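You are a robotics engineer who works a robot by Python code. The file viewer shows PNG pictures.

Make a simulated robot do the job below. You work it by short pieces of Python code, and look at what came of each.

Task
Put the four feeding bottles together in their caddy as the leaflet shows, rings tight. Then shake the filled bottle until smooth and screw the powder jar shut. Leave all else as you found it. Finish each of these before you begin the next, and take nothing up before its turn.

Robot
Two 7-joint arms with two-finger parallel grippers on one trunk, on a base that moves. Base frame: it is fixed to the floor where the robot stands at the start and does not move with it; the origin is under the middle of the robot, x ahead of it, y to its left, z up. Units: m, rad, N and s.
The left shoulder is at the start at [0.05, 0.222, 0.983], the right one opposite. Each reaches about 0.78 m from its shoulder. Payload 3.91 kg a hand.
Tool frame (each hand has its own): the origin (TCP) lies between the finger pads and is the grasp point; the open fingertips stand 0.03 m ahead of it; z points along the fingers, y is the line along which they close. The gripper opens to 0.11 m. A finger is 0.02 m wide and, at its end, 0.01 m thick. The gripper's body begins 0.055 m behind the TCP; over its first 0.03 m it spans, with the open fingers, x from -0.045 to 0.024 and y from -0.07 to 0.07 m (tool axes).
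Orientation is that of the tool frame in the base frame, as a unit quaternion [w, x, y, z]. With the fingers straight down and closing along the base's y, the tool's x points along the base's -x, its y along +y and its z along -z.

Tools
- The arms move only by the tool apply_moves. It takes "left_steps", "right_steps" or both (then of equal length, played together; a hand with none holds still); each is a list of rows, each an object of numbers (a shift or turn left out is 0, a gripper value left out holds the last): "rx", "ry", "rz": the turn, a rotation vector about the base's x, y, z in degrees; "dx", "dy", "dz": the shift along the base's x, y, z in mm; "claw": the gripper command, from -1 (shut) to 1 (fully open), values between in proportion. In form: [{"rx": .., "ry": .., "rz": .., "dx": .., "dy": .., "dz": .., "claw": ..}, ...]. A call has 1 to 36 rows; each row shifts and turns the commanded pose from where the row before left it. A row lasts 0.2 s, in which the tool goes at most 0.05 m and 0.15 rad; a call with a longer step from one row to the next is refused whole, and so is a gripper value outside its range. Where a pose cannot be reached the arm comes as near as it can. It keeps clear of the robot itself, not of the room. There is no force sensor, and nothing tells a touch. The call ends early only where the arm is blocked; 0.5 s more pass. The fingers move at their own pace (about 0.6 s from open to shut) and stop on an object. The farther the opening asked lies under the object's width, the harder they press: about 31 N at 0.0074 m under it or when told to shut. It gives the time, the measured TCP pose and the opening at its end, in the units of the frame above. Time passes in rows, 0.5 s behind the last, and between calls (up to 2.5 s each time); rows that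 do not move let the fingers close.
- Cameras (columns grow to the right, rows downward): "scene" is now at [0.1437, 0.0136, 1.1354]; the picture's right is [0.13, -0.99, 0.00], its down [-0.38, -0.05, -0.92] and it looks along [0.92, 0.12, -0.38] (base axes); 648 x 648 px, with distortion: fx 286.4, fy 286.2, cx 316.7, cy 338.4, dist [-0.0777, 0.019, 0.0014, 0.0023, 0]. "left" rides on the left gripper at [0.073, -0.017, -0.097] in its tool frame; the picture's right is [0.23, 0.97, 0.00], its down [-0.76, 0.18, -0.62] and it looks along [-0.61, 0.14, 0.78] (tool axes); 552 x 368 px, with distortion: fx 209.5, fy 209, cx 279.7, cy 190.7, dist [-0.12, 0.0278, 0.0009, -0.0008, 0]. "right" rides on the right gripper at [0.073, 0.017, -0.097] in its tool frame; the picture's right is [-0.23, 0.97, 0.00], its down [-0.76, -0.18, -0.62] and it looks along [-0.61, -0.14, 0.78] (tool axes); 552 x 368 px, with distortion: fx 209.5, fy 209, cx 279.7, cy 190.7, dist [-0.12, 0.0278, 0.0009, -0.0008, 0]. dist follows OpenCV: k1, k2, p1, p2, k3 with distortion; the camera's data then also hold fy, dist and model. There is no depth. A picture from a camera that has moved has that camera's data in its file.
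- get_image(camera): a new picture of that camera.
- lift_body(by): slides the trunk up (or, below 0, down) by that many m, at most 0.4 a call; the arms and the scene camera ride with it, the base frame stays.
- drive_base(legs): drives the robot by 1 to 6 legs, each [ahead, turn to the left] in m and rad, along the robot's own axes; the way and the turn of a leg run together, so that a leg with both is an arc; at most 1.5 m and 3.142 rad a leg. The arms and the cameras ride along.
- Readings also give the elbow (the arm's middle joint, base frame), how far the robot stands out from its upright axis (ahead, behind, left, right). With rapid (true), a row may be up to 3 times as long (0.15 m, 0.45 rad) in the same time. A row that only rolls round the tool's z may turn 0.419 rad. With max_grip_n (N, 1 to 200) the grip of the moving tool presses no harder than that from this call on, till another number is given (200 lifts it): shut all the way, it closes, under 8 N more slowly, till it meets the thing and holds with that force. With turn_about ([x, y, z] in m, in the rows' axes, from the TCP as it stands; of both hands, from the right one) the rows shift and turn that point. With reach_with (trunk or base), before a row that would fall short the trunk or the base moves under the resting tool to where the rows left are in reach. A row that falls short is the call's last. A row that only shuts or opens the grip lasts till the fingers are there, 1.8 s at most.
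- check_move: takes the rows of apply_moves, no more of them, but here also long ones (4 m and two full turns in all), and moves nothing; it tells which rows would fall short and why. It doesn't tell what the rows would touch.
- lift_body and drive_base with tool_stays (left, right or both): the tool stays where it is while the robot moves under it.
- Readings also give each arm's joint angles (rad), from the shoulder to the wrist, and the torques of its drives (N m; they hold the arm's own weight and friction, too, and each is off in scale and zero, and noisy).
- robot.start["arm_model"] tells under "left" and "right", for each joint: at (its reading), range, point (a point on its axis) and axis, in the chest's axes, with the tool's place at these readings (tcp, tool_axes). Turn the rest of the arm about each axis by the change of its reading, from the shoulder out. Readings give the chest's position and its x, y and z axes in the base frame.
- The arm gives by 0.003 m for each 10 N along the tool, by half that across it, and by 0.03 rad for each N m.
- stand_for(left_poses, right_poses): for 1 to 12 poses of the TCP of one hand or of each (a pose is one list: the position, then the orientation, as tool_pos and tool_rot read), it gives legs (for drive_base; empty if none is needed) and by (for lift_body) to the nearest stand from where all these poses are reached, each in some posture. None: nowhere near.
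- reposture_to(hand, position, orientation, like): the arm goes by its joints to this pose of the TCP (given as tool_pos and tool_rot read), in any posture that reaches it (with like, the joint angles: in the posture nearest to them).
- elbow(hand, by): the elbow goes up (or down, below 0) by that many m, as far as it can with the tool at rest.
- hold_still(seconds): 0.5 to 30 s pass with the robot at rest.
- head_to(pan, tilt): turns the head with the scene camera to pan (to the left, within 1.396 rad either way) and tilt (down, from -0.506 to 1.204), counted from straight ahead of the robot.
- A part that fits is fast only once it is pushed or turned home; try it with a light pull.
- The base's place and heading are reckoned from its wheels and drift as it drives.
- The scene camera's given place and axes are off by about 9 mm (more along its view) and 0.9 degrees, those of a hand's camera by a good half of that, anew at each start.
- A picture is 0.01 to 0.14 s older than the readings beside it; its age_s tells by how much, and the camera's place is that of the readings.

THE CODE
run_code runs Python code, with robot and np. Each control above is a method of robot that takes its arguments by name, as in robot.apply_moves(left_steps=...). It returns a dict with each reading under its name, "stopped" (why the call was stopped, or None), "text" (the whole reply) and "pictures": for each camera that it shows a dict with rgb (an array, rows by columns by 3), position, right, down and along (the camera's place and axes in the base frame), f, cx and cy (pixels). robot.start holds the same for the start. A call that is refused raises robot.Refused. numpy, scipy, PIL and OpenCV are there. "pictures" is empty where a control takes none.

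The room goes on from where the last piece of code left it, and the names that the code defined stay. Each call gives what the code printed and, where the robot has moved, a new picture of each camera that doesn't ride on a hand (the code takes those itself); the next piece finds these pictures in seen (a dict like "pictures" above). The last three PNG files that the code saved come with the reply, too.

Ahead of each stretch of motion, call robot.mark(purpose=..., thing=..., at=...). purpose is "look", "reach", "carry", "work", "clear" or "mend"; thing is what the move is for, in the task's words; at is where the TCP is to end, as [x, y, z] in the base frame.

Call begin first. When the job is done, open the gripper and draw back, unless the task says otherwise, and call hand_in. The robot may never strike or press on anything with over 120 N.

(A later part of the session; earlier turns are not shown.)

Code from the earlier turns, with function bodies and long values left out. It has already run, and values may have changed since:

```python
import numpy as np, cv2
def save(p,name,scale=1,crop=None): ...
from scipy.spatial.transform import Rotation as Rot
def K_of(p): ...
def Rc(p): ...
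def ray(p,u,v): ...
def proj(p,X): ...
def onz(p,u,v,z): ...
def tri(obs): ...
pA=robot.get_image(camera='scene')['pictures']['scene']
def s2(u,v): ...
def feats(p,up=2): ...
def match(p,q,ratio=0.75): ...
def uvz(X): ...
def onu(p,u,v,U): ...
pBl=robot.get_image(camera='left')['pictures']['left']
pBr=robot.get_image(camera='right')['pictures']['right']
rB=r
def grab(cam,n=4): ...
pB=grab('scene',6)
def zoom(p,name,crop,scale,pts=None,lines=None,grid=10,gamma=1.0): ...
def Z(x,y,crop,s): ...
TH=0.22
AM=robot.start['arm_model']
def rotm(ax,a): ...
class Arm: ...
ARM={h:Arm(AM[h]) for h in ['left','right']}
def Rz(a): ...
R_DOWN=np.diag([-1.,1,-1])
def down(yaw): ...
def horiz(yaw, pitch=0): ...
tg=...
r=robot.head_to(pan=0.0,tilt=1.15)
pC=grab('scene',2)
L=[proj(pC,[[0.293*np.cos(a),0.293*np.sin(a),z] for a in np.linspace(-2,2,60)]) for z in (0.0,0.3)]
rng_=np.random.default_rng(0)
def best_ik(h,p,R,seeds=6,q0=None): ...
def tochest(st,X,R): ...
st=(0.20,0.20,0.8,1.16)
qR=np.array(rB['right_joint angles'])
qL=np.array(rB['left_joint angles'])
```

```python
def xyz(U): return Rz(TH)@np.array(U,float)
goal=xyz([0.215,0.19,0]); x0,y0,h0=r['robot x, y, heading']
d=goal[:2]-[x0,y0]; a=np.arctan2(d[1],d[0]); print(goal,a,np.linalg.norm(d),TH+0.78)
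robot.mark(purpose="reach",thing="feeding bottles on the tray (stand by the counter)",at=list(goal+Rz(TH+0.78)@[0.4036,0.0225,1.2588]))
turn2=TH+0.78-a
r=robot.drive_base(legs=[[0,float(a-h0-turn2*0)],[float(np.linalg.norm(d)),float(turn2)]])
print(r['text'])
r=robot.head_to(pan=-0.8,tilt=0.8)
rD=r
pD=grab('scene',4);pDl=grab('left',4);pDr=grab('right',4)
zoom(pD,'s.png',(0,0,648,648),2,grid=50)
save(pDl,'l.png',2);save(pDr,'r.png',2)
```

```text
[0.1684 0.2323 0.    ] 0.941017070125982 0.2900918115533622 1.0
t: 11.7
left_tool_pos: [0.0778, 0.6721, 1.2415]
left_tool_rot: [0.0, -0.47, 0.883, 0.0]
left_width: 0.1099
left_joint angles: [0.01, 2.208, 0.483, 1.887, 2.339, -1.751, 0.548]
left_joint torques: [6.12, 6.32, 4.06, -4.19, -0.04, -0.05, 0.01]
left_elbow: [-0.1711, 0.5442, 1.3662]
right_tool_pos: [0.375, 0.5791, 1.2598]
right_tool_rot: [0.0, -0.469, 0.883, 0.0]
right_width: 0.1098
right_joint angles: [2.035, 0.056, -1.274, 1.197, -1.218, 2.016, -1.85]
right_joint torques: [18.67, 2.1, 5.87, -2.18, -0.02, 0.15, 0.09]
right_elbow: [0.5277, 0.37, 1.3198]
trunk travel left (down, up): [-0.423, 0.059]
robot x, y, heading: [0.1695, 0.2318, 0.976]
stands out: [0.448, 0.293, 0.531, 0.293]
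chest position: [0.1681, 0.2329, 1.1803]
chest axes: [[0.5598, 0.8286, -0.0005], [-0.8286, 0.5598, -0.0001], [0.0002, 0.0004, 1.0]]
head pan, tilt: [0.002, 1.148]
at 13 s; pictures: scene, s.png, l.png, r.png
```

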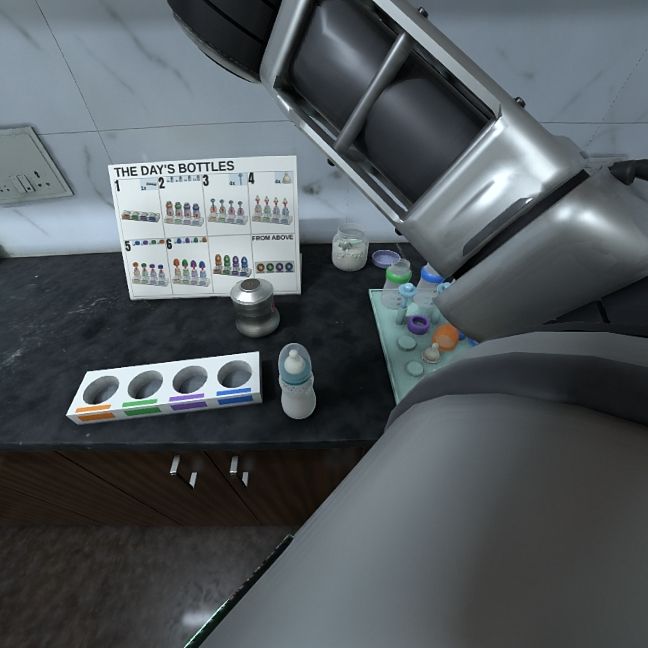

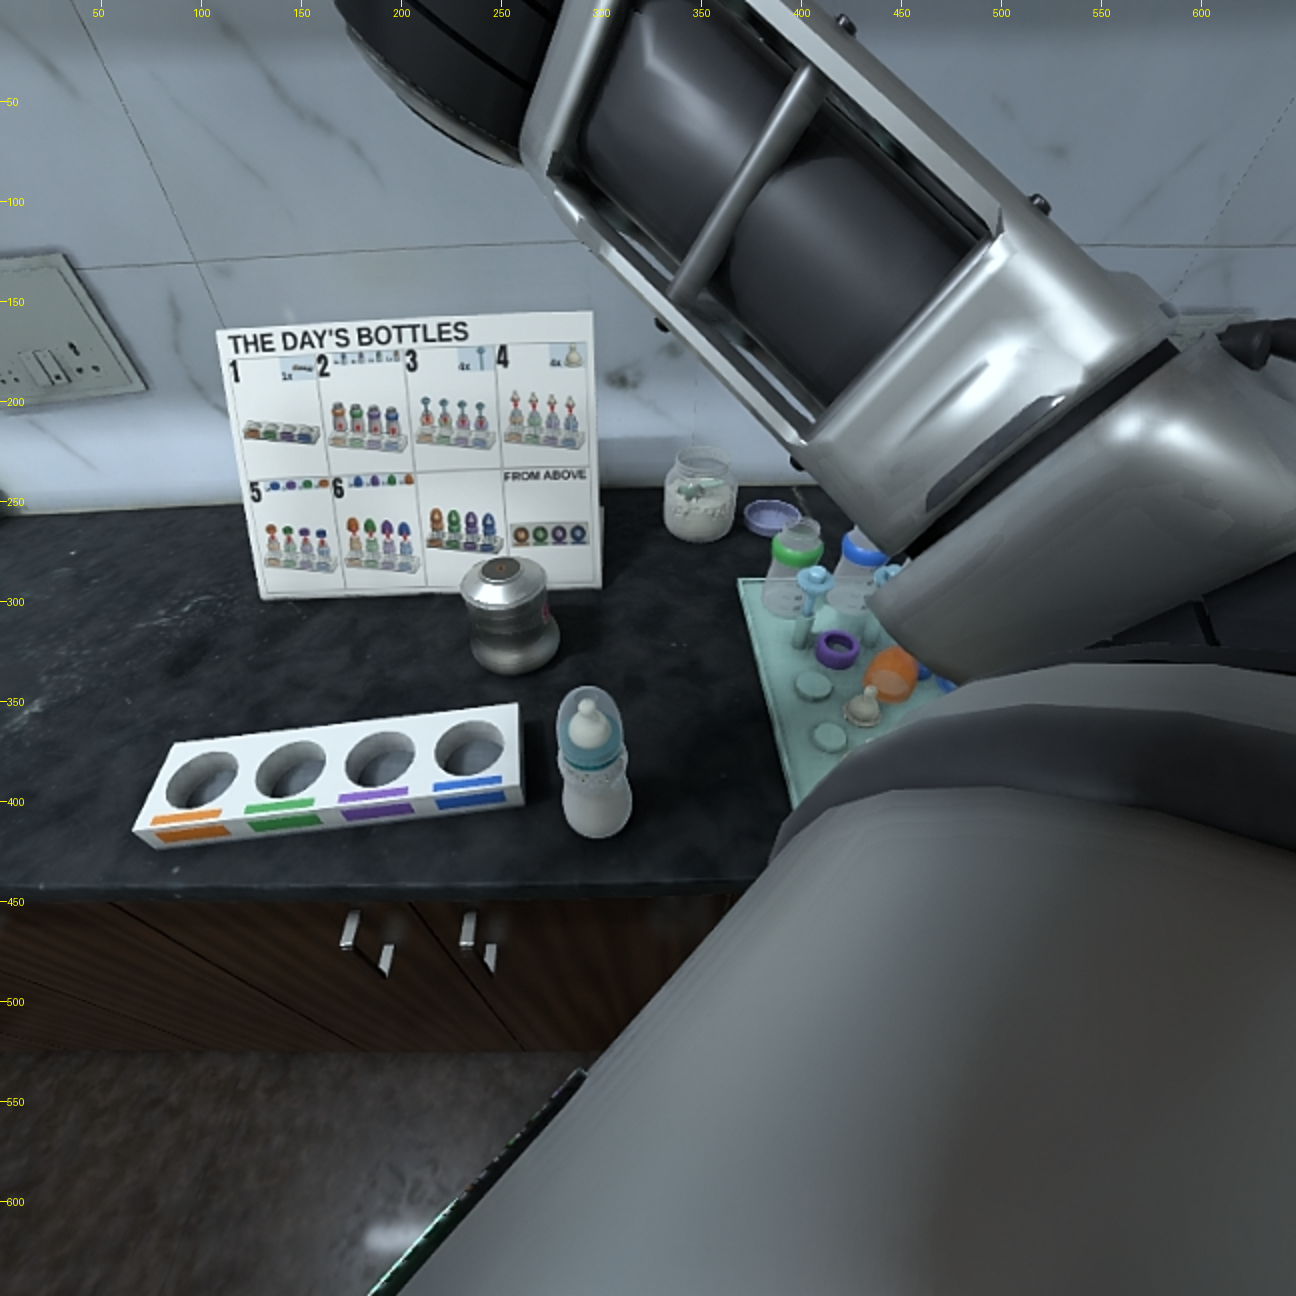

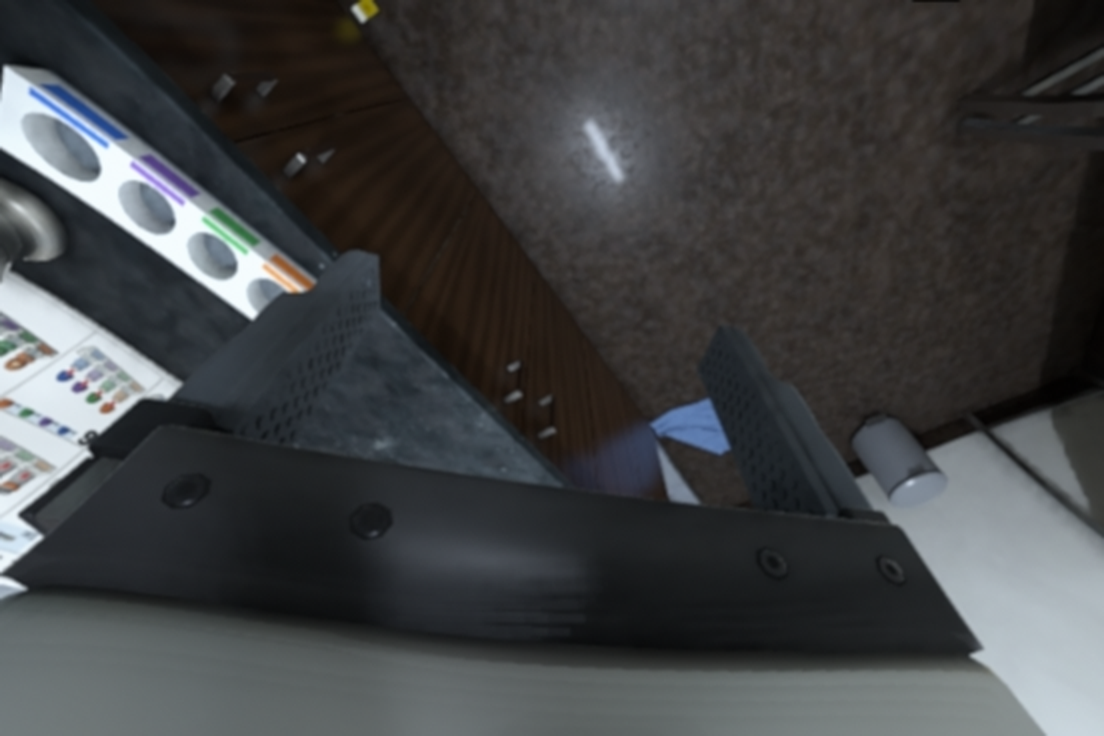

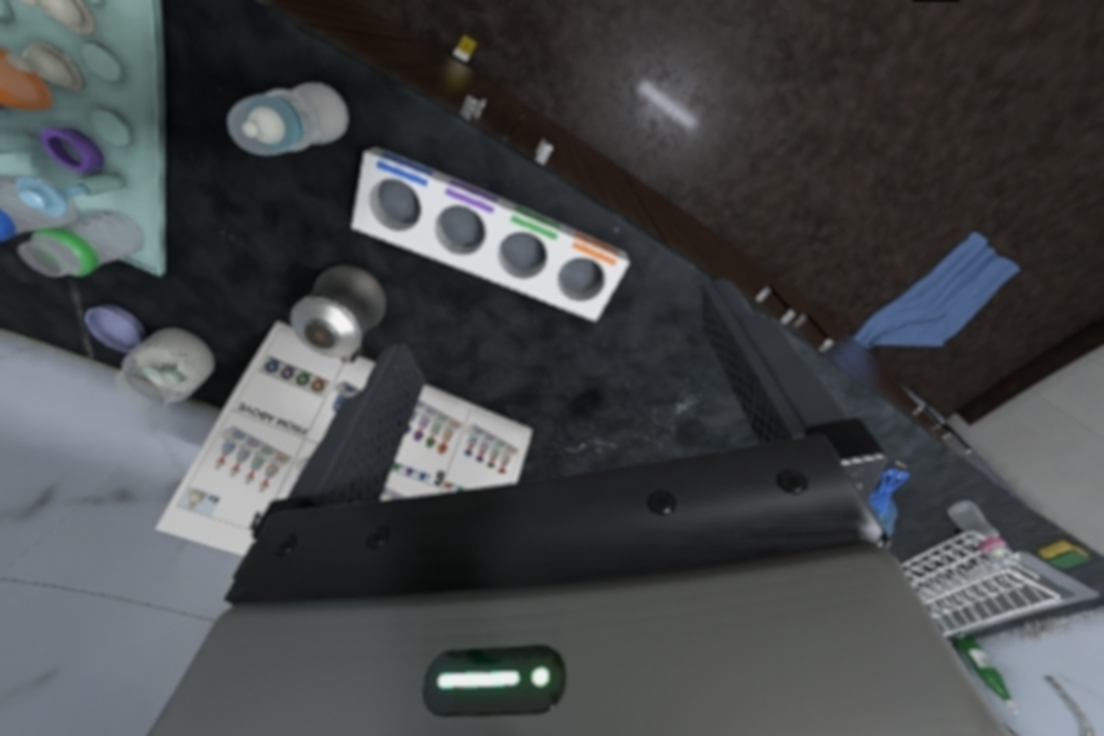

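```python
pD=grab('scene',8)
zoom(pD,'s.png',(102,150,308,305),6,grid=0)
zoom(pD,'s2.png',(320,215,440,330),8)
zoom(pD,'s3.png',(60,330,330,430),4.5)
```

```text
at 13 s; pictures: s.png, s2.png, s3.png
```

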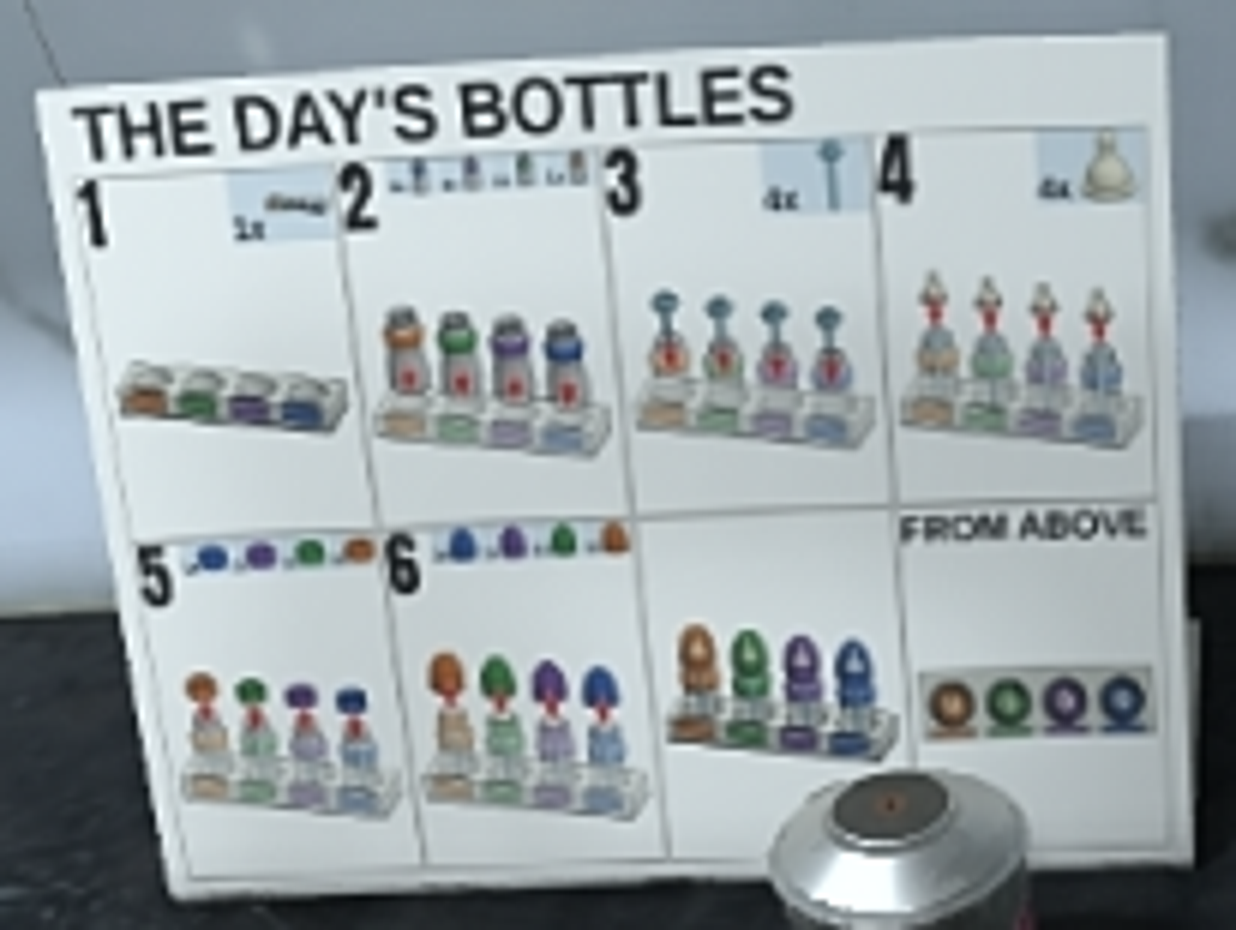

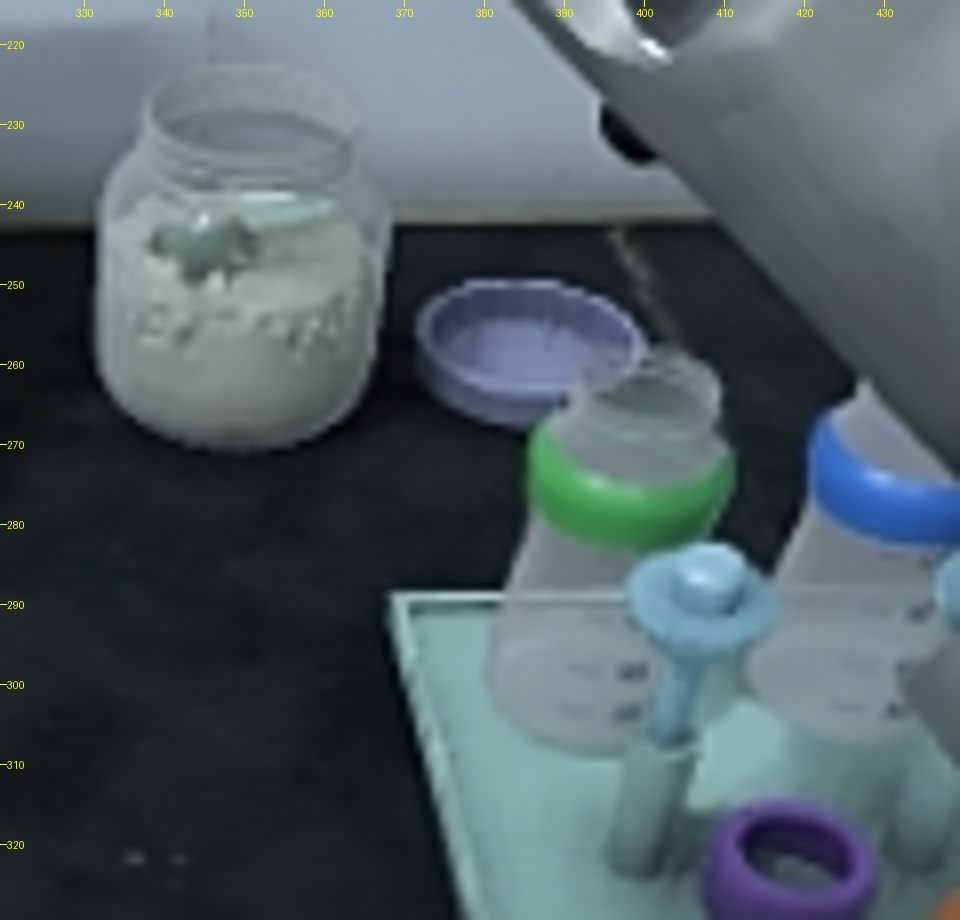

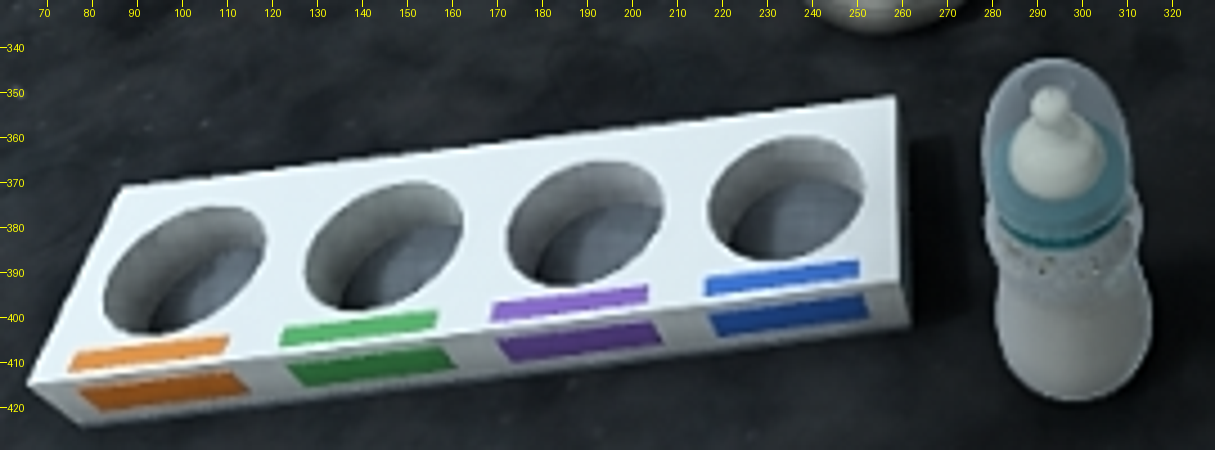

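```python
def Rq(q): q=np.array(q,float); return Rot.from_quat([q[1],q[2],q[3],q[0]]).as_matrix()
def qR_(R): q=Rot.from_matrix(R).as_quat(); return [float(q[3]),float(q[0]),float(q[1]),float(q[2])]
def fkw(r,h):
    x,R=ARM[h].fk(r[h+'_joint angles']);C=np.array(r['chest axes']).T
    return np.array(r['chest position'])+C@x,C@R
for r_,pl,pr in [(robot.start,p_left,p_right),(rB,pBl,pBr),(rD,pDl,pDr)]:
    for h,p in [('left',pl),('right',pr)]:
        x=np.array(r_[h+'_tool_pos']);R=Rq(r_[h+'_tool_rot']);xf,Rf=fkw(r_,h)
        print(h,R.T@(p['position']-x),Rf.T@(p['position']-xf),(R.T@Rc(p)).T.ravel())
g=robot.get_image(camera='right');print(g.keys());print(g['right_tool_pos'],g['right_tool_rot'],g['right_joint angles'],g['pictures']['right']['position'],pDr['position'],g['t'])
print(repr(g['right_tool_rot']),repr(g['right_joint angles']))
```

```text
left [ 0.0732 -0.0166 -0.0995] [ 0.0731 -0.0175 -0.099 ] [ 0.2272  0.9738  0.0016 -0.7609  0.1785 -0.6239 -0.6078  0.1405  0.7815]
right [ 0.0719  0.0169 -0.0993] [ 0.0726  0.0171 -0.0993] [-0.2282  0.9736  0.0008 -0.7625 -0.1782 -0.6218 -0.6052 -0.1424  0.7831]
left [ 0.0707 -0.0169 -0.1002] [ 0.0711 -0.0163 -0.1001] [ 0.2276  0.9737  0.0009 -0.7616  0.1786 -0.623  -0.6067  0.141   0.7822]
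right [ 0.0729  0.0179 -0.0991] [ 0.0728  0.0191 -0.0985] [-0.2271  0.9738  0.0016 -0.7637 -0.177  -0.6208 -0.6042 -0.1422  0.784 ]
left [ 0.0725 -0.0165 -0.0987] [ 0.0721 -0.0182 -0.1004] [ 0.2247  0.9744  0.0015 -0.762   0.1767 -0.6228 -0.6072  0.1388  0.7823]
right [ 0.0715  0.0153 -0.0977] [ 0.0714  0.0155 -0.0988] [-0.2271  0.9738  0.0013 -0.7608 -0.1766 -0.6245 -0.6079 -0.1429  0.781 ]
dict_keys(['stopped', 'text', 'taken', 'pictures'])
Traceback (most recent call last):
  File "code16", line 11, in <module>
    g=robot.get_image(camera='right');print(g.keys());print(g['right_tool_pos'],g['right_tool_rot'],g['right_joint angles'],g['pictures']['right']['position'],pDr['position'],g['t'])
                                                            ~^^^^^^^^^^^^^^^^^^
KeyError: 'right_tool_pos'
at 13 s; pictures: none, as the robot has not moved
```

```python
g=robot.get_image(camera='right');print(g['text'],g['taken'],g['pictures']['right']['position'],pDr['position'])
CAMN={'right':(np.array([0.0722,0.0168,-0.0988]),np.array([[-0.2275,0.9738,0.0012],[-0.7623,-0.1773,-0.6224],[-0.6058,-0.1425,0.7827]]).T),
      'left':(np.array([0.0722,-0.0168,-0.0993]),np.array([[0.2265,0.974,0.0013],[-0.7615,0.178,-0.6232],[-0.6072,0.1401,0.782]]).T)}
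for h in CAMN: CAMN[h]=(CAMN[h][0],Rot.from_matrix(CAMN[h][1]).as_matrix())
def toolcam(p,h,C=None):
    t,R=(C or CAMN)[h];q=dict(p);q['position']=t;q['right'],q['down'],q['along']=R.T;return q
def finger_lines(w):
    L=[]
    for s in(-1,1):
        y0=s*w/2;y1=s*(w/2+0.01)
        L.append([[-.01,y0,-.04],[-.01,y0,.03],[.01,y0,.03],[.01,y0,-.04]])
        L.append([[.01,y0,.03],[.01,y1,.03],[.01,y1,0.0]])
    return L
q=toolcam(pBr,'right');zoom(q,'r.png',(130,120,440,270),4,lines=[proj(q,l) for l in finger_lines(0.11)],gamma=0.6)
q=toolcam(p_left,'left');zoom(q,'l.png',(110,110,440,270),4,lines=[proj(q,l) for l in finger_lines(0.11)],gamma=0.6)
zoom(pB,'s.png',(370,60,648,250),4,gamma=0.6)
```

```text
taken  [0.3225 0.5285 1.3577] [0.3225 0.5285 1.3577]
at 13 s; pictures: r.png, l.png, s.png
```

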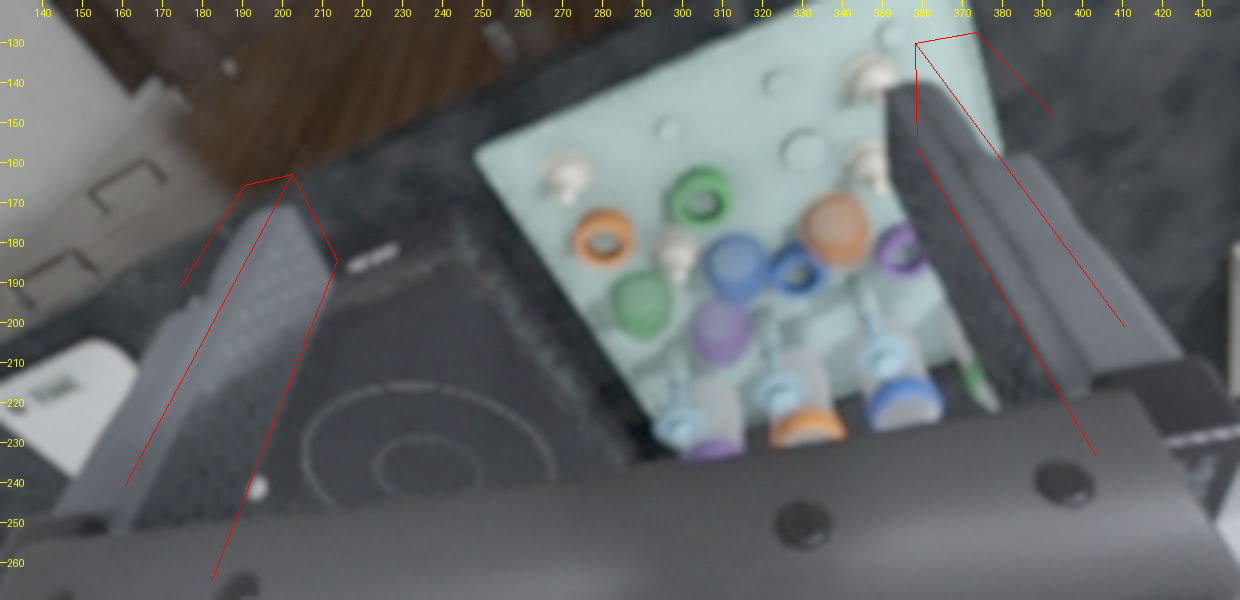

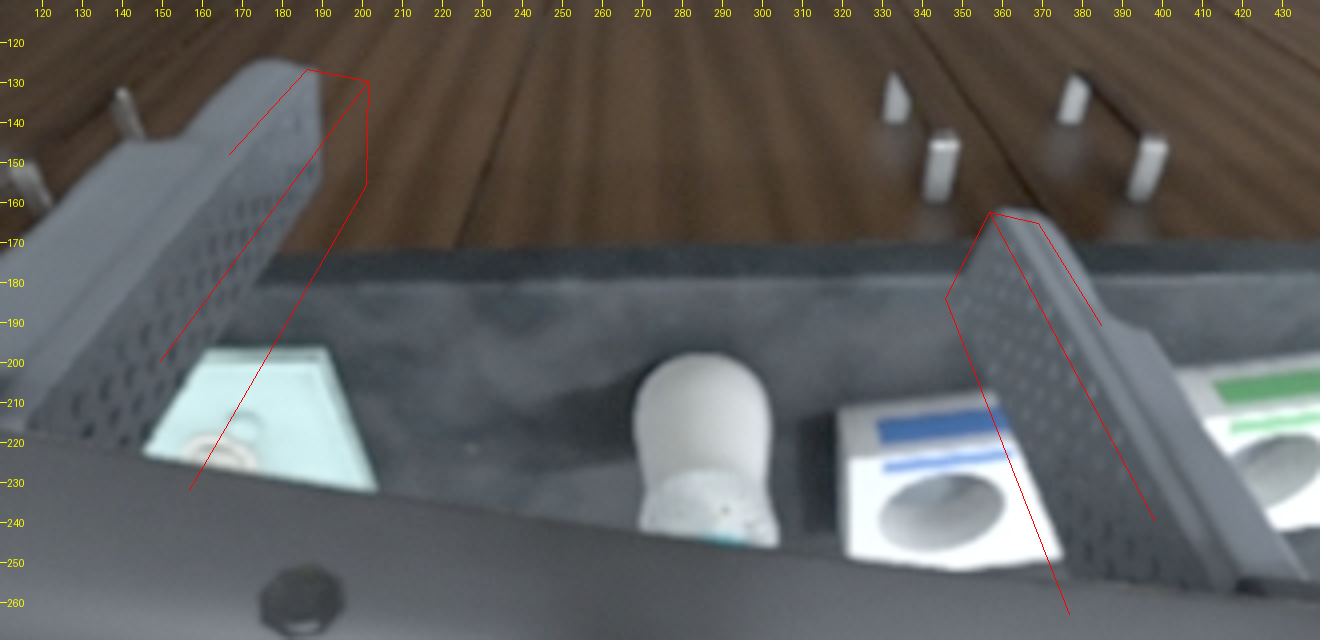

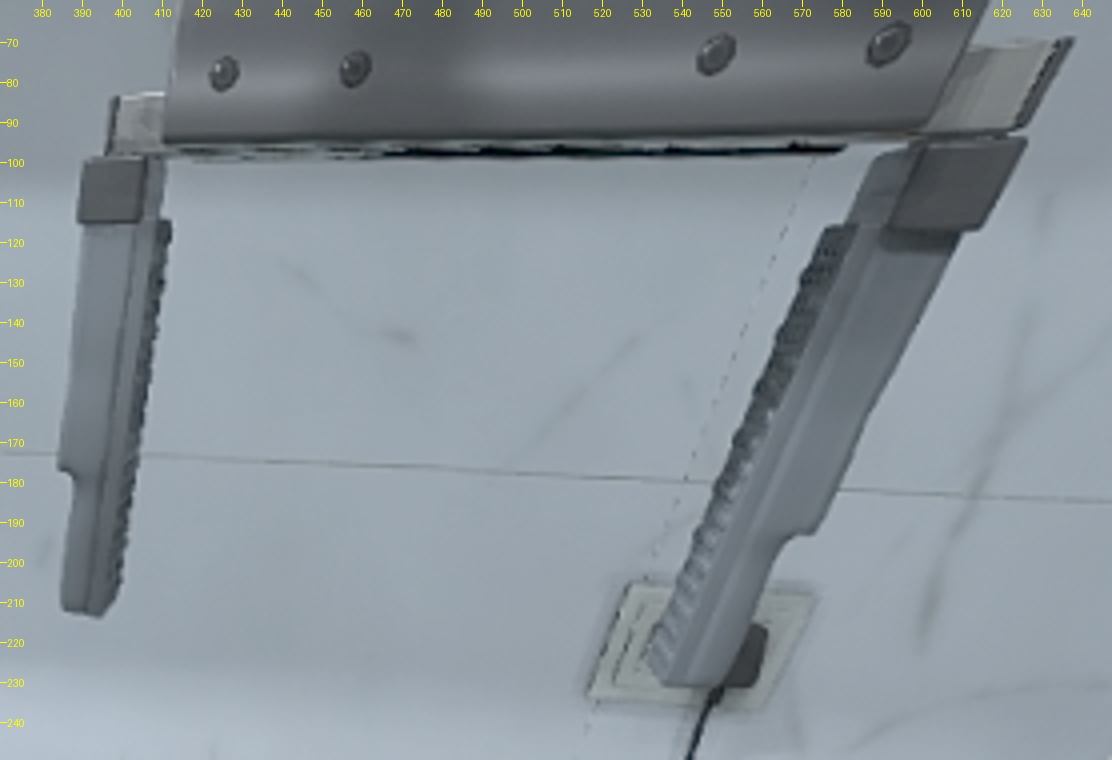

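```python
from scipy.spatial.transform import Slerp
LOG=[];VIEWS={}
def claw_of(w): return float(np.clip(w/0.11*2-1,-1,1))
def meas(r,h): return np.array(r[h+'_tool_pos'],float),Rq(r[h+'_tool_rot'])
cmd={}
for h,p in [('left',pDl),('right',pDr)]:
    x,R=meas(rD,h);xc=p['position']-R@CAMN[h][0]
    yaw=np.arctan2(-R[1,0],-R[0,0])
    cmd[h]=[(x+xc)/2,down(yaw),0.11]
last=rD
def smooth_path(pts,rad):
    pts=[np.array(p,float) for p in pts];out=[pts[0]];tags=[0.0]
    n=len(pts)
    for i in range(1,n):
        a,b=pts[i-1],pts[i]
        if i<n-1:
            c=pts[i+1];la=np.linalg.norm(b-a);lc=np.linalg.norm(c-b)
            rr=rad[i-1] if hasattr(rad,'__len__') else rad
            ra=min(rr,la*(1.0 if i==1 else 0.5));rc=min(rr,lc*(1.0 if i==n-2 else 0.5))
            if la<1e-9 or lc<1e-9 or rr==0: out.append(b);tags.append(float(i));continue
            s=b+(a-b)*ra/la;e=b+(c-b)*rc/lc
            for t in np.linspace(0,1,13):
                out.append((1-t)**2*s+2*t*(1-t)*b+t*t*e);tags.append((i-ra/la)*(1-t)**2+2*t*(1-t)*i+t*t*(i+rc/lc))
        else: out.append(b);tags.append(float(i))
    return np.array(out),np.array(tags)
def plan(h,wps,v=0.04,w=0.13,rad=0.05,vend=0.008,v0=0.012,acc=0.012,start=None):
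    """wps: list of (pos,R or None,width or None) -> list of poses per row"""
    st=start or cmd[h]
    P=[st[0]];Rs=[st[1]];Ws=[st[2]]
    for wp in wps:
        P.append(np.array(wp[0],float) if wp[0] is not None else P[-1]);Rs.append(wp[1] if len(wp)>1 and wp[1] is not None else Rs[-1]);Ws.append(wp[2] if len(wp)>2 and wp[2] is not None else Ws[-1])
    pts,tags=smooth_path(P,rad)
    tt=np.linspace(0,len(P)-1,400*(len(P)-1)+1)
    tags=np.maximum.accumulate(tags+np.arange(len(tags))*1e-9)
    X=np.stack([np.interp(tt,tags,pts[:,k]) for k in range(3)],1)
    RR=Slerp(np.arange(len(P)),Rot.from_matrix(np.array(Rs)))(tt)
    ds=np.linalg.norm(np.diff(X,axis=0),axis=1);da=(RR[1:]*RR[:-1].inv()).magnitude()
    dl=np.maximum(ds,da*v/w)+1e-9;S=np.r_[0,np.cumsum(dl)];Lt=S[-1]
    sm=(S[1:]+S[:-1])/2
    vel=np.minimum(v,np.minimum(np.sqrt(v0**2*0.25+2*acc*sm),np.sqrt(vend**2*0.25+2*acc*0.6*(Lt-sm))))
    T=np.r_[0,np.cumsum(dl/vel)];n=max(1,int(np.ceil(T[-1])))
    ti=np.interp(np.linspace(0,T[-1],n+1)[1:],T,tt);ti[-1]=tt[-1]
    Xi=np.stack([np.interp(ti,tt,X[:,k]) for k in range(3)],1)
    Ri=Slerp(np.arange(len(P)),Rot.from_matrix(np.array(Rs)))(ti).as_matrix()
    Wi=[Ws[int(min(np.ceil(t-1e-9),len(P)-1))] for t in ti]
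    return [[Xi[i],Ri[i],Wi[i]] for i in range(n)]
def rows_of(h,poses,start=None):
    p,R,w=start or cmd[h];rows=[]
    for q,S,ww in poses:
        d=(q-p)*1000;rv=np.degrees(Rot.from_matrix(S@R.T).as_rotvec())
        rows.append(dict(dx=float(d[0]),dy=float(d[1]),dz=float(d[2]),rx=float(rv[0]),ry=float(rv[1]),rz=float(rv[2]),claw=claw_of(ww)))
        p,R=q,S
    return rows
def status(r,hs=('right',)):
    for h in hs:
        x,R=meas(r,h)
        print(f"t={r['t']} {h} pos",x,'err mm',((x-cmd[h][0])*1000).round(1),'deg',np.degrees(Rot.from_matrix(R@cmd[h][1].T).as_rotvec()).round(2),'w',r[h+'_width'])
        print('   q',np.round(r[h+'_joint angles'],2),'tau',np.round(r[h+'_joint torques'],2),'elb',np.round(r[h+'_elbow'],2),'chest z',r['chest position'][2])
    if r['stopped']: print('STOPPED',r['stopped'])
def run(right=None,left=None,quiet=False,check=False,**kw):
    global last
    seq={h:list(s) for h,s in (('right',right),('left',left)) if s}
    n=max(len(s) for s in seq.values())
    for s in seq.values(): s+= [s[-1]]*(n-len(s))
    if check:
        assert n<=36,n
        r=robot.check_move(**{h+'_steps':rows_of(h,s) for h,s in seq.items()});print(n,'rows:',r['text']);return r
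    for i in range(0,n,36):
        r=robot.apply_moves(**{h+'_steps':rows_of(h,s[i:i+36]) for h,s in seq.items()},**kw)
        for h,s in seq.items(): cmd[h]=list(s[i:i+36][-1])
        last=r;LOG.append((r,{h:list(cmd[h]) for h in cmd}))
        if r['stopped']: print(r['text']);break
    if not quiet or r['stopped']: status(r,seq.keys())
    return r
def snap(name,cam='right',n=4,stance='D'):
    p=grab(cam,n);p['cam']=cam;p['stance']=stance;p['r']=last;p['cmd']={h:list(cmd[h]) for h in cmd};VIEWS[name]=p;return p
for nm,p,cam,stn,r_ in [('s0',p_scene,'scene','0',robot.start),('sA',pA,'scene','0',robot.start),('sB',pB,'scene','0',rB),('sC',pC,'scene','0',rB),('sD',pD,'scene','D',rD),('l0',p_left,'left','0',robot.start),('lB',pBl,'left','0',rB),('lD',pDl,'left','D',rD),('r0',p_right,'right','0',robot.start),('rB',pBr,'right','0',rB),('rD',pDr,'right','D',rD)]:
    p['cam']=cam;p['stance']=stn;p['r']=r_;VIEWS[nm]=p
def dn(yc): return down(yc+TH)
w1=(xyz([0.68,0.26,1.18]),dn(0.2));w2=(xyz([0.76,0.02,1.12]),dn(-0.3));w3=(xyz([0.854,-0.104,1.06]),dn(-0.785),0.06)
run(right=plan('right',[w1,w2,w3]),check=True)
```

```text
22 rows: right hand would fall short: row 14, 15, 16, 17, 18, 19, 20, 21, 22 (row 14: joint 1, 6 at its end (1 is at the shoulder); short by 0.023 m and 0.035 rad; another posture of the arm reaches the last pose; with reach_with the robot looks for a place from which the rows are in reach)
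at 13 s; pictures: scene
```

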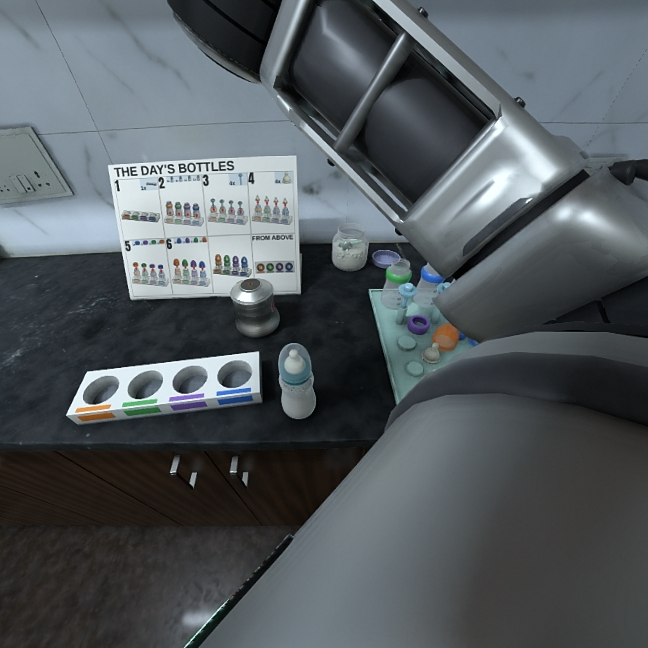

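```python
def chest_of(r,z=None):
    c=np.array(r['chest position'],float).copy();h=r['robot x, y, heading'][2]
    if z: c[2]=z
    return c,Rz(h)
def manifold(h,X,R,r,z,q0):
    A=ARM[h];c,C=chest_of(r,z);p=C.T@(X-c);S=C.T@R
    rng0=A.rng.copy();A.rng=np.tile([-20,20.],(7,1));out=[]
    q,e=A.ik(p,S,q0,100)
    for sgn in (1,-1):
        qq=q.copy();nprev=None;seq=[]
        for i in range(150):
            x,Rx,P,Ax=A.fk(qq,True);J=np.vstack([np.cross(Ax,x-P).T,Ax.T]);n=np.linalg.svd(J)[2][-1]
            if nprev is None: n=n*sgn*np.sign(n[2])
            elif n@nprev<0:n=-n
            nprev=n;qq,e=A.ik(p,S,qq+0.06*n,5)
            seq.append((qq.copy(),c+C@A.fk(qq,True)[2][3],e))
        out=seq[::-1]+out if sgn==1 else out+seq
    A.rng=rng0
    return out
tg2={'botG':(0.855,0.049,1.0),'botP':(0.857,-0.181,1.0),'botPup':(0.857,-0.181,1.12),'teat4':(0.605,-0.186,0.92),'teat4up':(0.62,-0.15,1.02),'teat1':(0.626,0.027,0.92),'capP':(0.79,-0.147,0.92),'ringO':(0.667,-0.187,0.91),'mid':(0.70,0.15,1.10),'hB':(0.618,0.364,1.0),'hO':(0.582,0.58,1.0)}
for k,U in tg2.items():
    M=manifold('right',xyz(U),dn(-0.785),rD,1.235,np.array([0.3,1.0,-0.3,1.4,-1.5,1.7,-1.5]))
    ok=[(q,e) for q,e,er in M if er<1e-3 and ARM['right'].margin(q)[:6].min()>0.03]
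    print(k,len(ok))
    for q,e in ok[::max(1,len(ok)//3)]+ok[-1:]: print('    ',q.round(2),uvz(e).round(2))
```

```text
botG 67
     [ 0.25  1.    0.23  1.51 -2.21  1.98 -1.79] [ 0.62 -0.08  1.09]
     [ 0.5   1.49 -0.57  1.51 -1.64  1.5  -1.62] [ 0.63 -0.13  1.21]
     [ 1.39  1.52 -1.53  1.51 -1.57  1.43 -1.61] [ 0.63 -0.13  1.23]
     [ 2.29  1.5  -2.49  1.51 -1.51  1.37 -1.61] [ 0.63 -0.13  1.25]
     [ 2.29  1.5  -2.49  1.51 -1.51  1.37 -1.61] [ 0.63 -0.13  1.25]
botP 26
     [-1.07  1.31  1.13  1.12 -1.7   1.55 -2.28] [ 0.57 -0.18  1.2 ]
     [-0.7   1.24  0.97  1.12 -1.9   1.68 -2.31] [ 0.57 -0.18  1.17]
     [-0.31  1.14  0.9   1.12 -2.21  1.84 -2.4 ] [ 0.58 -0.15  1.13]
     [-0.02  1.03  0.92  1.12 -2.52  1.96 -2.53] [ 0.59 -0.12  1.1 ]
     [ 0.01  1.02  0.93  1.12 -2.57  1.97 -2.55] [ 0.59 -0.12  1.09]
botPup 7
     [-1.09  1.38  1.54  1.1  -1.86  1.92 -2.31] [ 0.58 -0.17  1.22]
     [-0.99  1.38  1.47  1.1  -1.9   1.94 -2.32] [ 0.59 -0.17  1.21]
     [-0.9   1.38  1.41  1.1  -1.93  1.95 -2.32] [ 0.59 -0.17  1.21]
     [-0.8   1.37  1.35  1.1  -1.96  1.97 -2.33] [ 0.59 -0.17  1.2 ]
     [-0.8   1.37  1.35  1.1  -1.96  1.97 -2.33] [ 0.59 -0.17  1.2 ]
teat4 13
     [-0.67  0.25  1.36  2.03 -2.36  1.97 -2.54] [ 0.34 -0.12  1.01]
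     [-0.81  0.28  1.31  2.03 -2.24  1.87 -2.44] [ 0.33 -0.15  1.04]
     [-0.95  0.32  1.26  2.03 -2.13  1.75 -2.35] [ 0.32 -0.17  1.07]
     [-1.1   0.37  1.21  2.03 -2.04  1.62 -2.28] [ 0.32 -0.19  1.11]
     [-1.1   0.37  1.21  2.03 -2.04  1.62 -2.28] [ 0.32 -0.19  1.11]
teat4up 2
     [-1.04  0.5   1.47  2.19 -1.87  1.96 -2.09] [ 0.36 -0.2   1.11]
     [-1.12  0.5   1.47  2.19 -1.83  1.89 -2.07] [ 0.35 -0.21  1.12]
     [-1.12  0.5   1.47  2.19 -1.83  1.89 -2.07] [ 0.35 -0.21  1.12]
teat1 16
     [-1.1   0.93  0.74  2.37 -2.08  1.48 -1.3 ] [ 0.47 -0.21  1.15]
     [-0.89  0.77  0.68  2.37 -2.16  1.66 -1.41] [ 0.44 -0.2   1.09]
     [-0.74  0.63  0.66  2.37 -2.25  1.82 -1.53] [ 0.42 -0.17  1.05]
     [-0.6   0.48  0.67  2.37 -2.36  1.96 -1.66] [ 0.41 -0.14  1.01]
     [-0.6   0.48  0.67  2.37 -2.36  1.96 -1.66] [ 0.41 -0.14  1.01]
capP 26
     [-1.09  1.09  0.96  1.49 -1.78  1.38 -2.08] [ 0.51 -0.21  1.17]
     [-0.72  0.94  0.92  1.49 -2.04  1.62 -2.16] [ 0.5  -0.19  1.1 ]
     [-0.43  0.8   0.95  1.49 -2.31  1.81 -2.29] [ 0.51 -0.15  1.05]
     [-0.18  0.68  1.03  1.49 -2.6   1.96 -2.48] [ 0.52 -0.1   1.02]
     [-0.15  0.67  1.04  1.49 -2.64  1.97 -2.51] [ 0.52 -0.1   1.01]
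ringO 17
     [-0.54  0.41  1.28  1.84 -2.45  1.96 -2.54] [ 0.4  -0.13  1.  ]
     [-0.7   0.46  1.23  1.84 -2.29  1.85 -2.41] [ 0.39 -0.16  1.03]
     [-0.88  0.52  1.18  1.84 -2.14  1.71 -2.31] [ 0.38 -0.18  1.07]
     [-1.06  0.59  1.14  1.84 -2.01  1.56 -2.22] [ 0.38 -0.21  1.11]
     [-1.1   0.6   1.13  1.84 -1.98  1.52 -2.21] [ 0.38 -0.21  1.12]
mid 54
     [ 0.53  1.36 -0.22  2.15 -1.55  1.94 -0.94] [ 0.64 -0.11  1.19]
     [ 1.22  1.5  -1.    2.15 -1.47  1.77 -0.95] [ 0.63 -0.13  1.23]
     [ 1.97  1.51 -1.78  2.15 -1.45  1.72 -0.95] [ 0.63 -0.13  1.25]
     [ 2.67  1.47 -2.51  2.15 -1.41  1.65 -0.96] [ 0.63 -0.13  1.26]
hB 45
     [ 0.91  0.58 -0.89  1.91 -2.03  1.97 -0.56] [0.66 0.1  1.09]
     [ 1.36  0.73 -1.46  1.91 -1.73  1.59 -0.44] [0.7  0.09 1.19]
     [ 1.84  0.66 -2.05  1.91 -1.47  1.21 -0.43] [0.69 0.1  1.29]
     [ 2.18  0.4  -2.53  1.91 -1.12  0.82 -0.56] [0.65 0.15 1.38]
hO 55
     [ 1.06 -0.3  -0.51  0.86 -2.82  1.91 -0.98] [0.52 0.31 1.11]
     [ 1.31 -0.09 -1.19  0.86 -2.03  1.69 -0.73] [0.58 0.29 1.16]
     [ 1.62 -0.08 -1.87  0.86 -1.33  1.37 -0.69] [0.59 0.3  1.24]
     [ 1.86 -0.25 -2.52  0.86 -0.59  1.11 -0.88] [0.55 0.32 1.3 ]
     [ 1.86 -0.25 -2.52  0.86 -0.59  1.11 -0.88] [0.55 0.32 1.3 ]
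at 13 s; pictures: none, as the robot has not moved
```

```python
cN,CN=chest_of(rD)
def emu(st,U,Rcounter):
    p,S=tochest(st,U,Rcounter);return cN+CN@p,CN@S
def chk(h,poses):
    r=robot.check_move(**{h+'_steps':rows_of(h,[[p,R,0.11] for p,R in poses])});return r['text']
def tripR(st,U,yaw=-0.785,zc=1.08):
    U=np.array(U);up=np.array([U[0],U[1],max(U[2]+0.06,0.0)])
    mid=np.array([0.70,0.22,zc])
    seq=[((0.6,0.5,1.1),0.165),(mid,-0.2),(up,yaw),(U,yaw),(up,yaw),(mid,-0.2),((0.582,0.58,zc),0.165),((0.582,0.58,1.0),0.165)]
    return chk('right',[emu(st,u,down(y)) for u,y in seq])
stN=(0.216,0.189,0.756,1.235)
for st in [stN,(0.23,0.23,0.55,1.235),(0.245,0.26,0.35,1.235)]:
    print(st)
    for k in ['botP','teat4','ringO','capP','teat1']:
        print('  ',k,tripR(st,tg2[k])[:170])
```

```text
(0.216, 0.189, 0.756, 1.235)
   botP every row is in reach
   teat4 every row is in reach
   ringO every row is in reach
   capP every row is in reach
   teat1 every row is in reach
(0.23, 0.23, 0.55, 1.235)
   botP every row is in reach
   teat4 every row is in reach
   ringO every row is in reach
   capP every row is in reach
   teat1 every row is in reach
(0.245, 0.26, 0.35, 1.235)
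   botP right hand would fall short: row 7, 8 (row 7: joint 2 at its end (1 is at the shoulder); short by 0.003 m and 0.0 rad; no clear posture reaches the last pose from here; i
   teat4 right hand would fall short: row 7, 8 (row 7: joint 2 at its end (1 is at the shoulder); short by 0.003 m and 0.0 rad; no clear posture reaches the last pose from here; i
   ringO right hand would fall short: row 7, 8 (row 7: joint 2 at its end (1 is at the shoulder); short by 0.003 m and 0.0 rad; no clear posture reaches the last pose from here; i
   capP right hand would fall short: row 7, 8 (row 7: joint 2 at its end (1 is at the shoulder); short by 0.006 m and 0.0 rad; no clear posture reaches the last pose from here; i
   teat1 right hand would fall short: row 7, 8 (row 7: joint 2 at its end (1 is at the shoulder); short by 0.005 m and 0.0 rad; no clear posture reaches the last pose from here; i
at 13 s; pictures: scene
```

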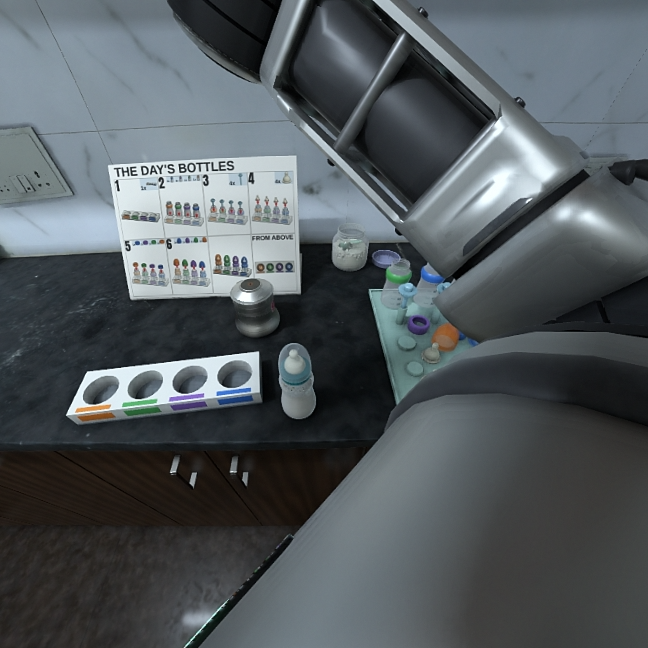

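```python
def holdL(st,U,pit,back=0.07):
    U=np.array(U);R=horiz(0.165,pit);d=R[:,2]
    g=U-0.02*d;pre=g-back*d
    seq=[((0.42,0.72,1.1),horiz(0.165,0.8)),((0.47,0.62,0.98),R),(pre,R),(g,R)]
    return chk('left',[emu(st,u,S) for u,S in seq])
for st in [stN,(0.23,0.23,0.55,1.235),(0.245,0.26,0.35,1.235)]:
    print(st)
    for k,U in dict(hO=(0.582,0.58,0.94),hB=(0.618,0.364,0.94)).items():
        for pit in (0.0,0.35):
            print('  ',k,pit,holdL(st,U,pit,0.05)[:230])
```

```text
(0.216, 0.189, 0.756, 1.235)
   hO 0.0 left hand would fall short: row 2, 3, 4 (row 2: joint 1, 2 at its end (1 is at the shoulder); short by 0.046 m and 0.227 rad; another posture of the arm reaches the last pose; with reach_with the robot looks for a place from which
   hO 0.35 left hand would fall short: row 2, 3, 4 (row 2: joint 1, 2 at its end (1 is at the shoulder); short by 0.017 m and 0.052 rad; another posture of the arm reaches the last pose; with reach_with the robot looks for a place from which
   hB 0.0 left hand would fall short: row 2, 3, 4 (row 2: joint 1, 2 at its end (1 is at the shoulder); short by 0.046 m and 0.227 rad; another posture of the arm reaches the last pose; with reach_with the robot looks for a place from which
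   hB 0.35 left hand would fall short: row 2, 3, 4 (row 2: joint 1, 2 at its end (1 is at the shoulder); short by 0.017 m and 0.052 rad; another posture of the arm reaches the last pose; with reach_with the robot looks for a place from which
(0.23, 0.23, 0.55, 1.235)
   hO 0.0 every row is in reach
   hO 0.35 every row is in reach
   hB 0.0 left hand would fall short: row 3, 4 (row 3: the arm would meet the robot's body; short by 0.187 m and 0.0 rad; another posture of the arm reaches the last pose; with reach_with the robot looks for a place from which the rows are 
   hB 0.35 left hand would fall short: row 3, 4 (row 3: the arm would meet the robot's body; short by 0.197 m and 0.0 rad; another posture of the arm reaches the last pose; with reach_with the robot looks for a place from which the rows are 
(0.245, 0.26, 0.35, 1.235)
   hO 0.0 left hand would fall short: row 2, 3, 4 (row 2: joint 4 at its end (1 is at the shoulder); short by 0.154 m and 0.75 rad; another posture of the arm reaches the last pose; with reach_with the robot looks for a place from which the
   hO 0.35 left hand would fall short: row 2, 3, 4 (row 2: joint 4 at its end (1 is at the shoulder); short by 0.152 m and 0.419 rad; another posture of the arm reaches the last pose; with reach_with the robot looks for a place from which th
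   hB 0.0 left hand would fall short: row 2, 3, 4 (row 2: joint 4 at its end (1 is at the shoulder); short by 0.154 m and 0.75 rad; another posture of the arm reaches the last pose; with reach_with the robot looks for a place from which the
   hB 0.35 left hand would fall short: row 2, 3, 4 (row 2: joint 4 at its end (1 is at the shoulder); short by 0.152 m and 0.419 rad; another posture of the arm reaches the last pose; with reach_with the robot looks for a place from which th
at 13 s; pictures: scene
```

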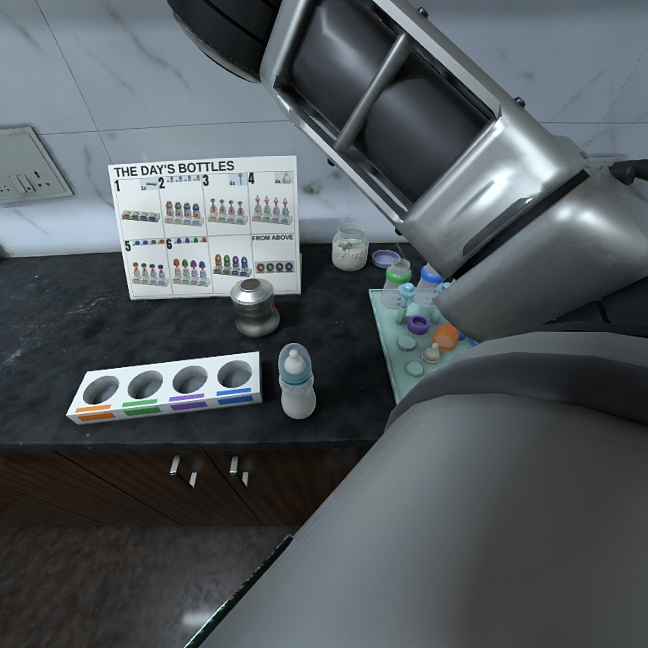

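```python
def pose7(p,R): return [float(x) for x in p]+qR_(R)
for k,U in dict(hO=(0.582,0.58,0.94),hP=(0.605,0.435,0.94),hB=(0.618,0.364,0.94)).items():
    for pit in (0.0,0.35):
        R=horiz(0.165,pit);d=R[:,2];g=np.array(U)-0.02*d
        for back in (0,0.045):
            s=robot.stand_for(left_poses=[pose7(*emu(stN,g-back*d,R))])
            print(k,pit,back,s['text'].replace('\n',' | ')[:150])
```

```text
hO 0.0 0 legs: [] | by: 0.0
hO 0.0 0.045 legs: [] | by: 0.0
hO 0.35 0 legs: [] | by: 0.0
hO 0.35 0.045 legs: [] | by: 0.0
hP 0.0 0 legs: [] | by: 0.0
hP 0.0 0.045 legs: [] | by: 0.0
hP 0.35 0 legs: [] | by: 0.0
hP 0.35 0.045 legs: [] | by: 0.0
hB 0.0 0 legs: [] | by: 0.0
hB 0.0 0.045 legs: [] | by: 0.0
hB 0.35 0 legs: [] | by: 0.0
hB 0.35 0.045 legs: [] | by: 0.0
at 13 s; pictures: scene
```

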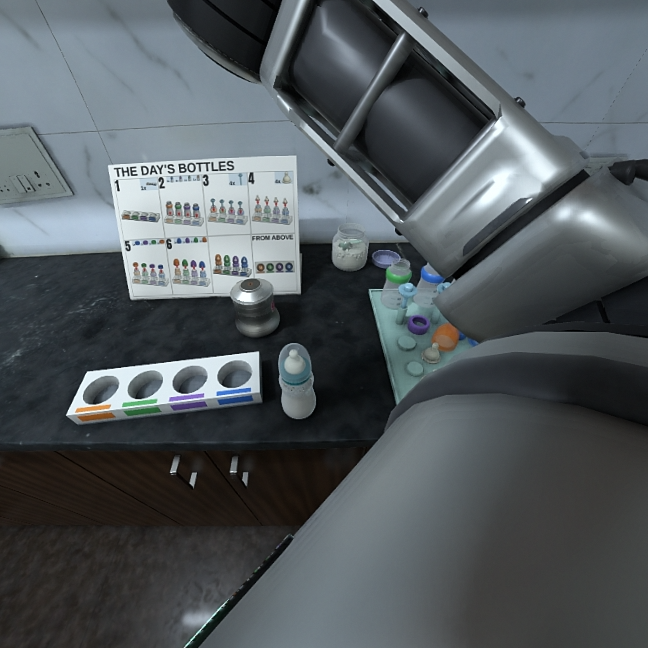

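```python
robot.mark(purpose="reach",thing="orange feeding bottle",at=list(xyz([0.854,-0.104,1.0])))
r=robot.lift_body(by=0.052,tool_stays='right');last=r
cmd['left'][0]=cmd['left'][0]+[0,0,0.052]
status(r,('right','left'))
w1=(xyz([0.64,0.40,1.10]),dn(0.165))
ps=plan('right',[w1])
w2=(xyz([0.72,0.05,1.08]),dn(-0.35));w3=(xyz([0.854,-0.104,1.05]),dn(-0.785),0.06)
c=run(right=ps+plan('right',[w2,w3],start=ps[-1]),check=True)
if 'every row' in c['text']:
    run(right=ps)
    p=snap('r1');save(p,'r.png',2)
```

```text
t=14.8 right pos [0.3751 0.5793 1.2595] err mm [-0.9  0.2  0.1] deg [ 0.  0. -0.] w 0.1098
   q [ 1.94  0.11 -1.32  1.36 -1.25  1.92 -1.79] tau [19.6   0.89  6.65 -2.32 -0.01  0.16  0.08] elb [0.55 0.37 1.34] chest z 1.2321
t=14.8 left pos [0.0781 0.6723 1.2931] err mm [ 0.5  0.2 -0.2] deg [ 0.  0. -0.] w 0.1099
   q [ 0.01  2.21  0.48  1.88  2.34 -1.75  0.55] tau [ 6.38  7.1   4.33 -4.45  0.01 -0.15 -0.03] elb [-0.17  0.54  1.42] chest z 1.2321
28 rows: every row is in reach
t=17.2 right pos [0.538  0.5282 1.1011] err mm [ 0.7 -1.8  1.1] deg [0.09 0.13 0.43] w 0.1098
   q [ 1.79  0.64 -1.67  1.71 -1.39  1.58 -1.49] tau [18.96 -1.02  7.5  -1.95 -0.1   0.14  0.06] elb [0.65 0.26 1.28] chest z 1.2308
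at 17 s; pictures: scene, r.png
```

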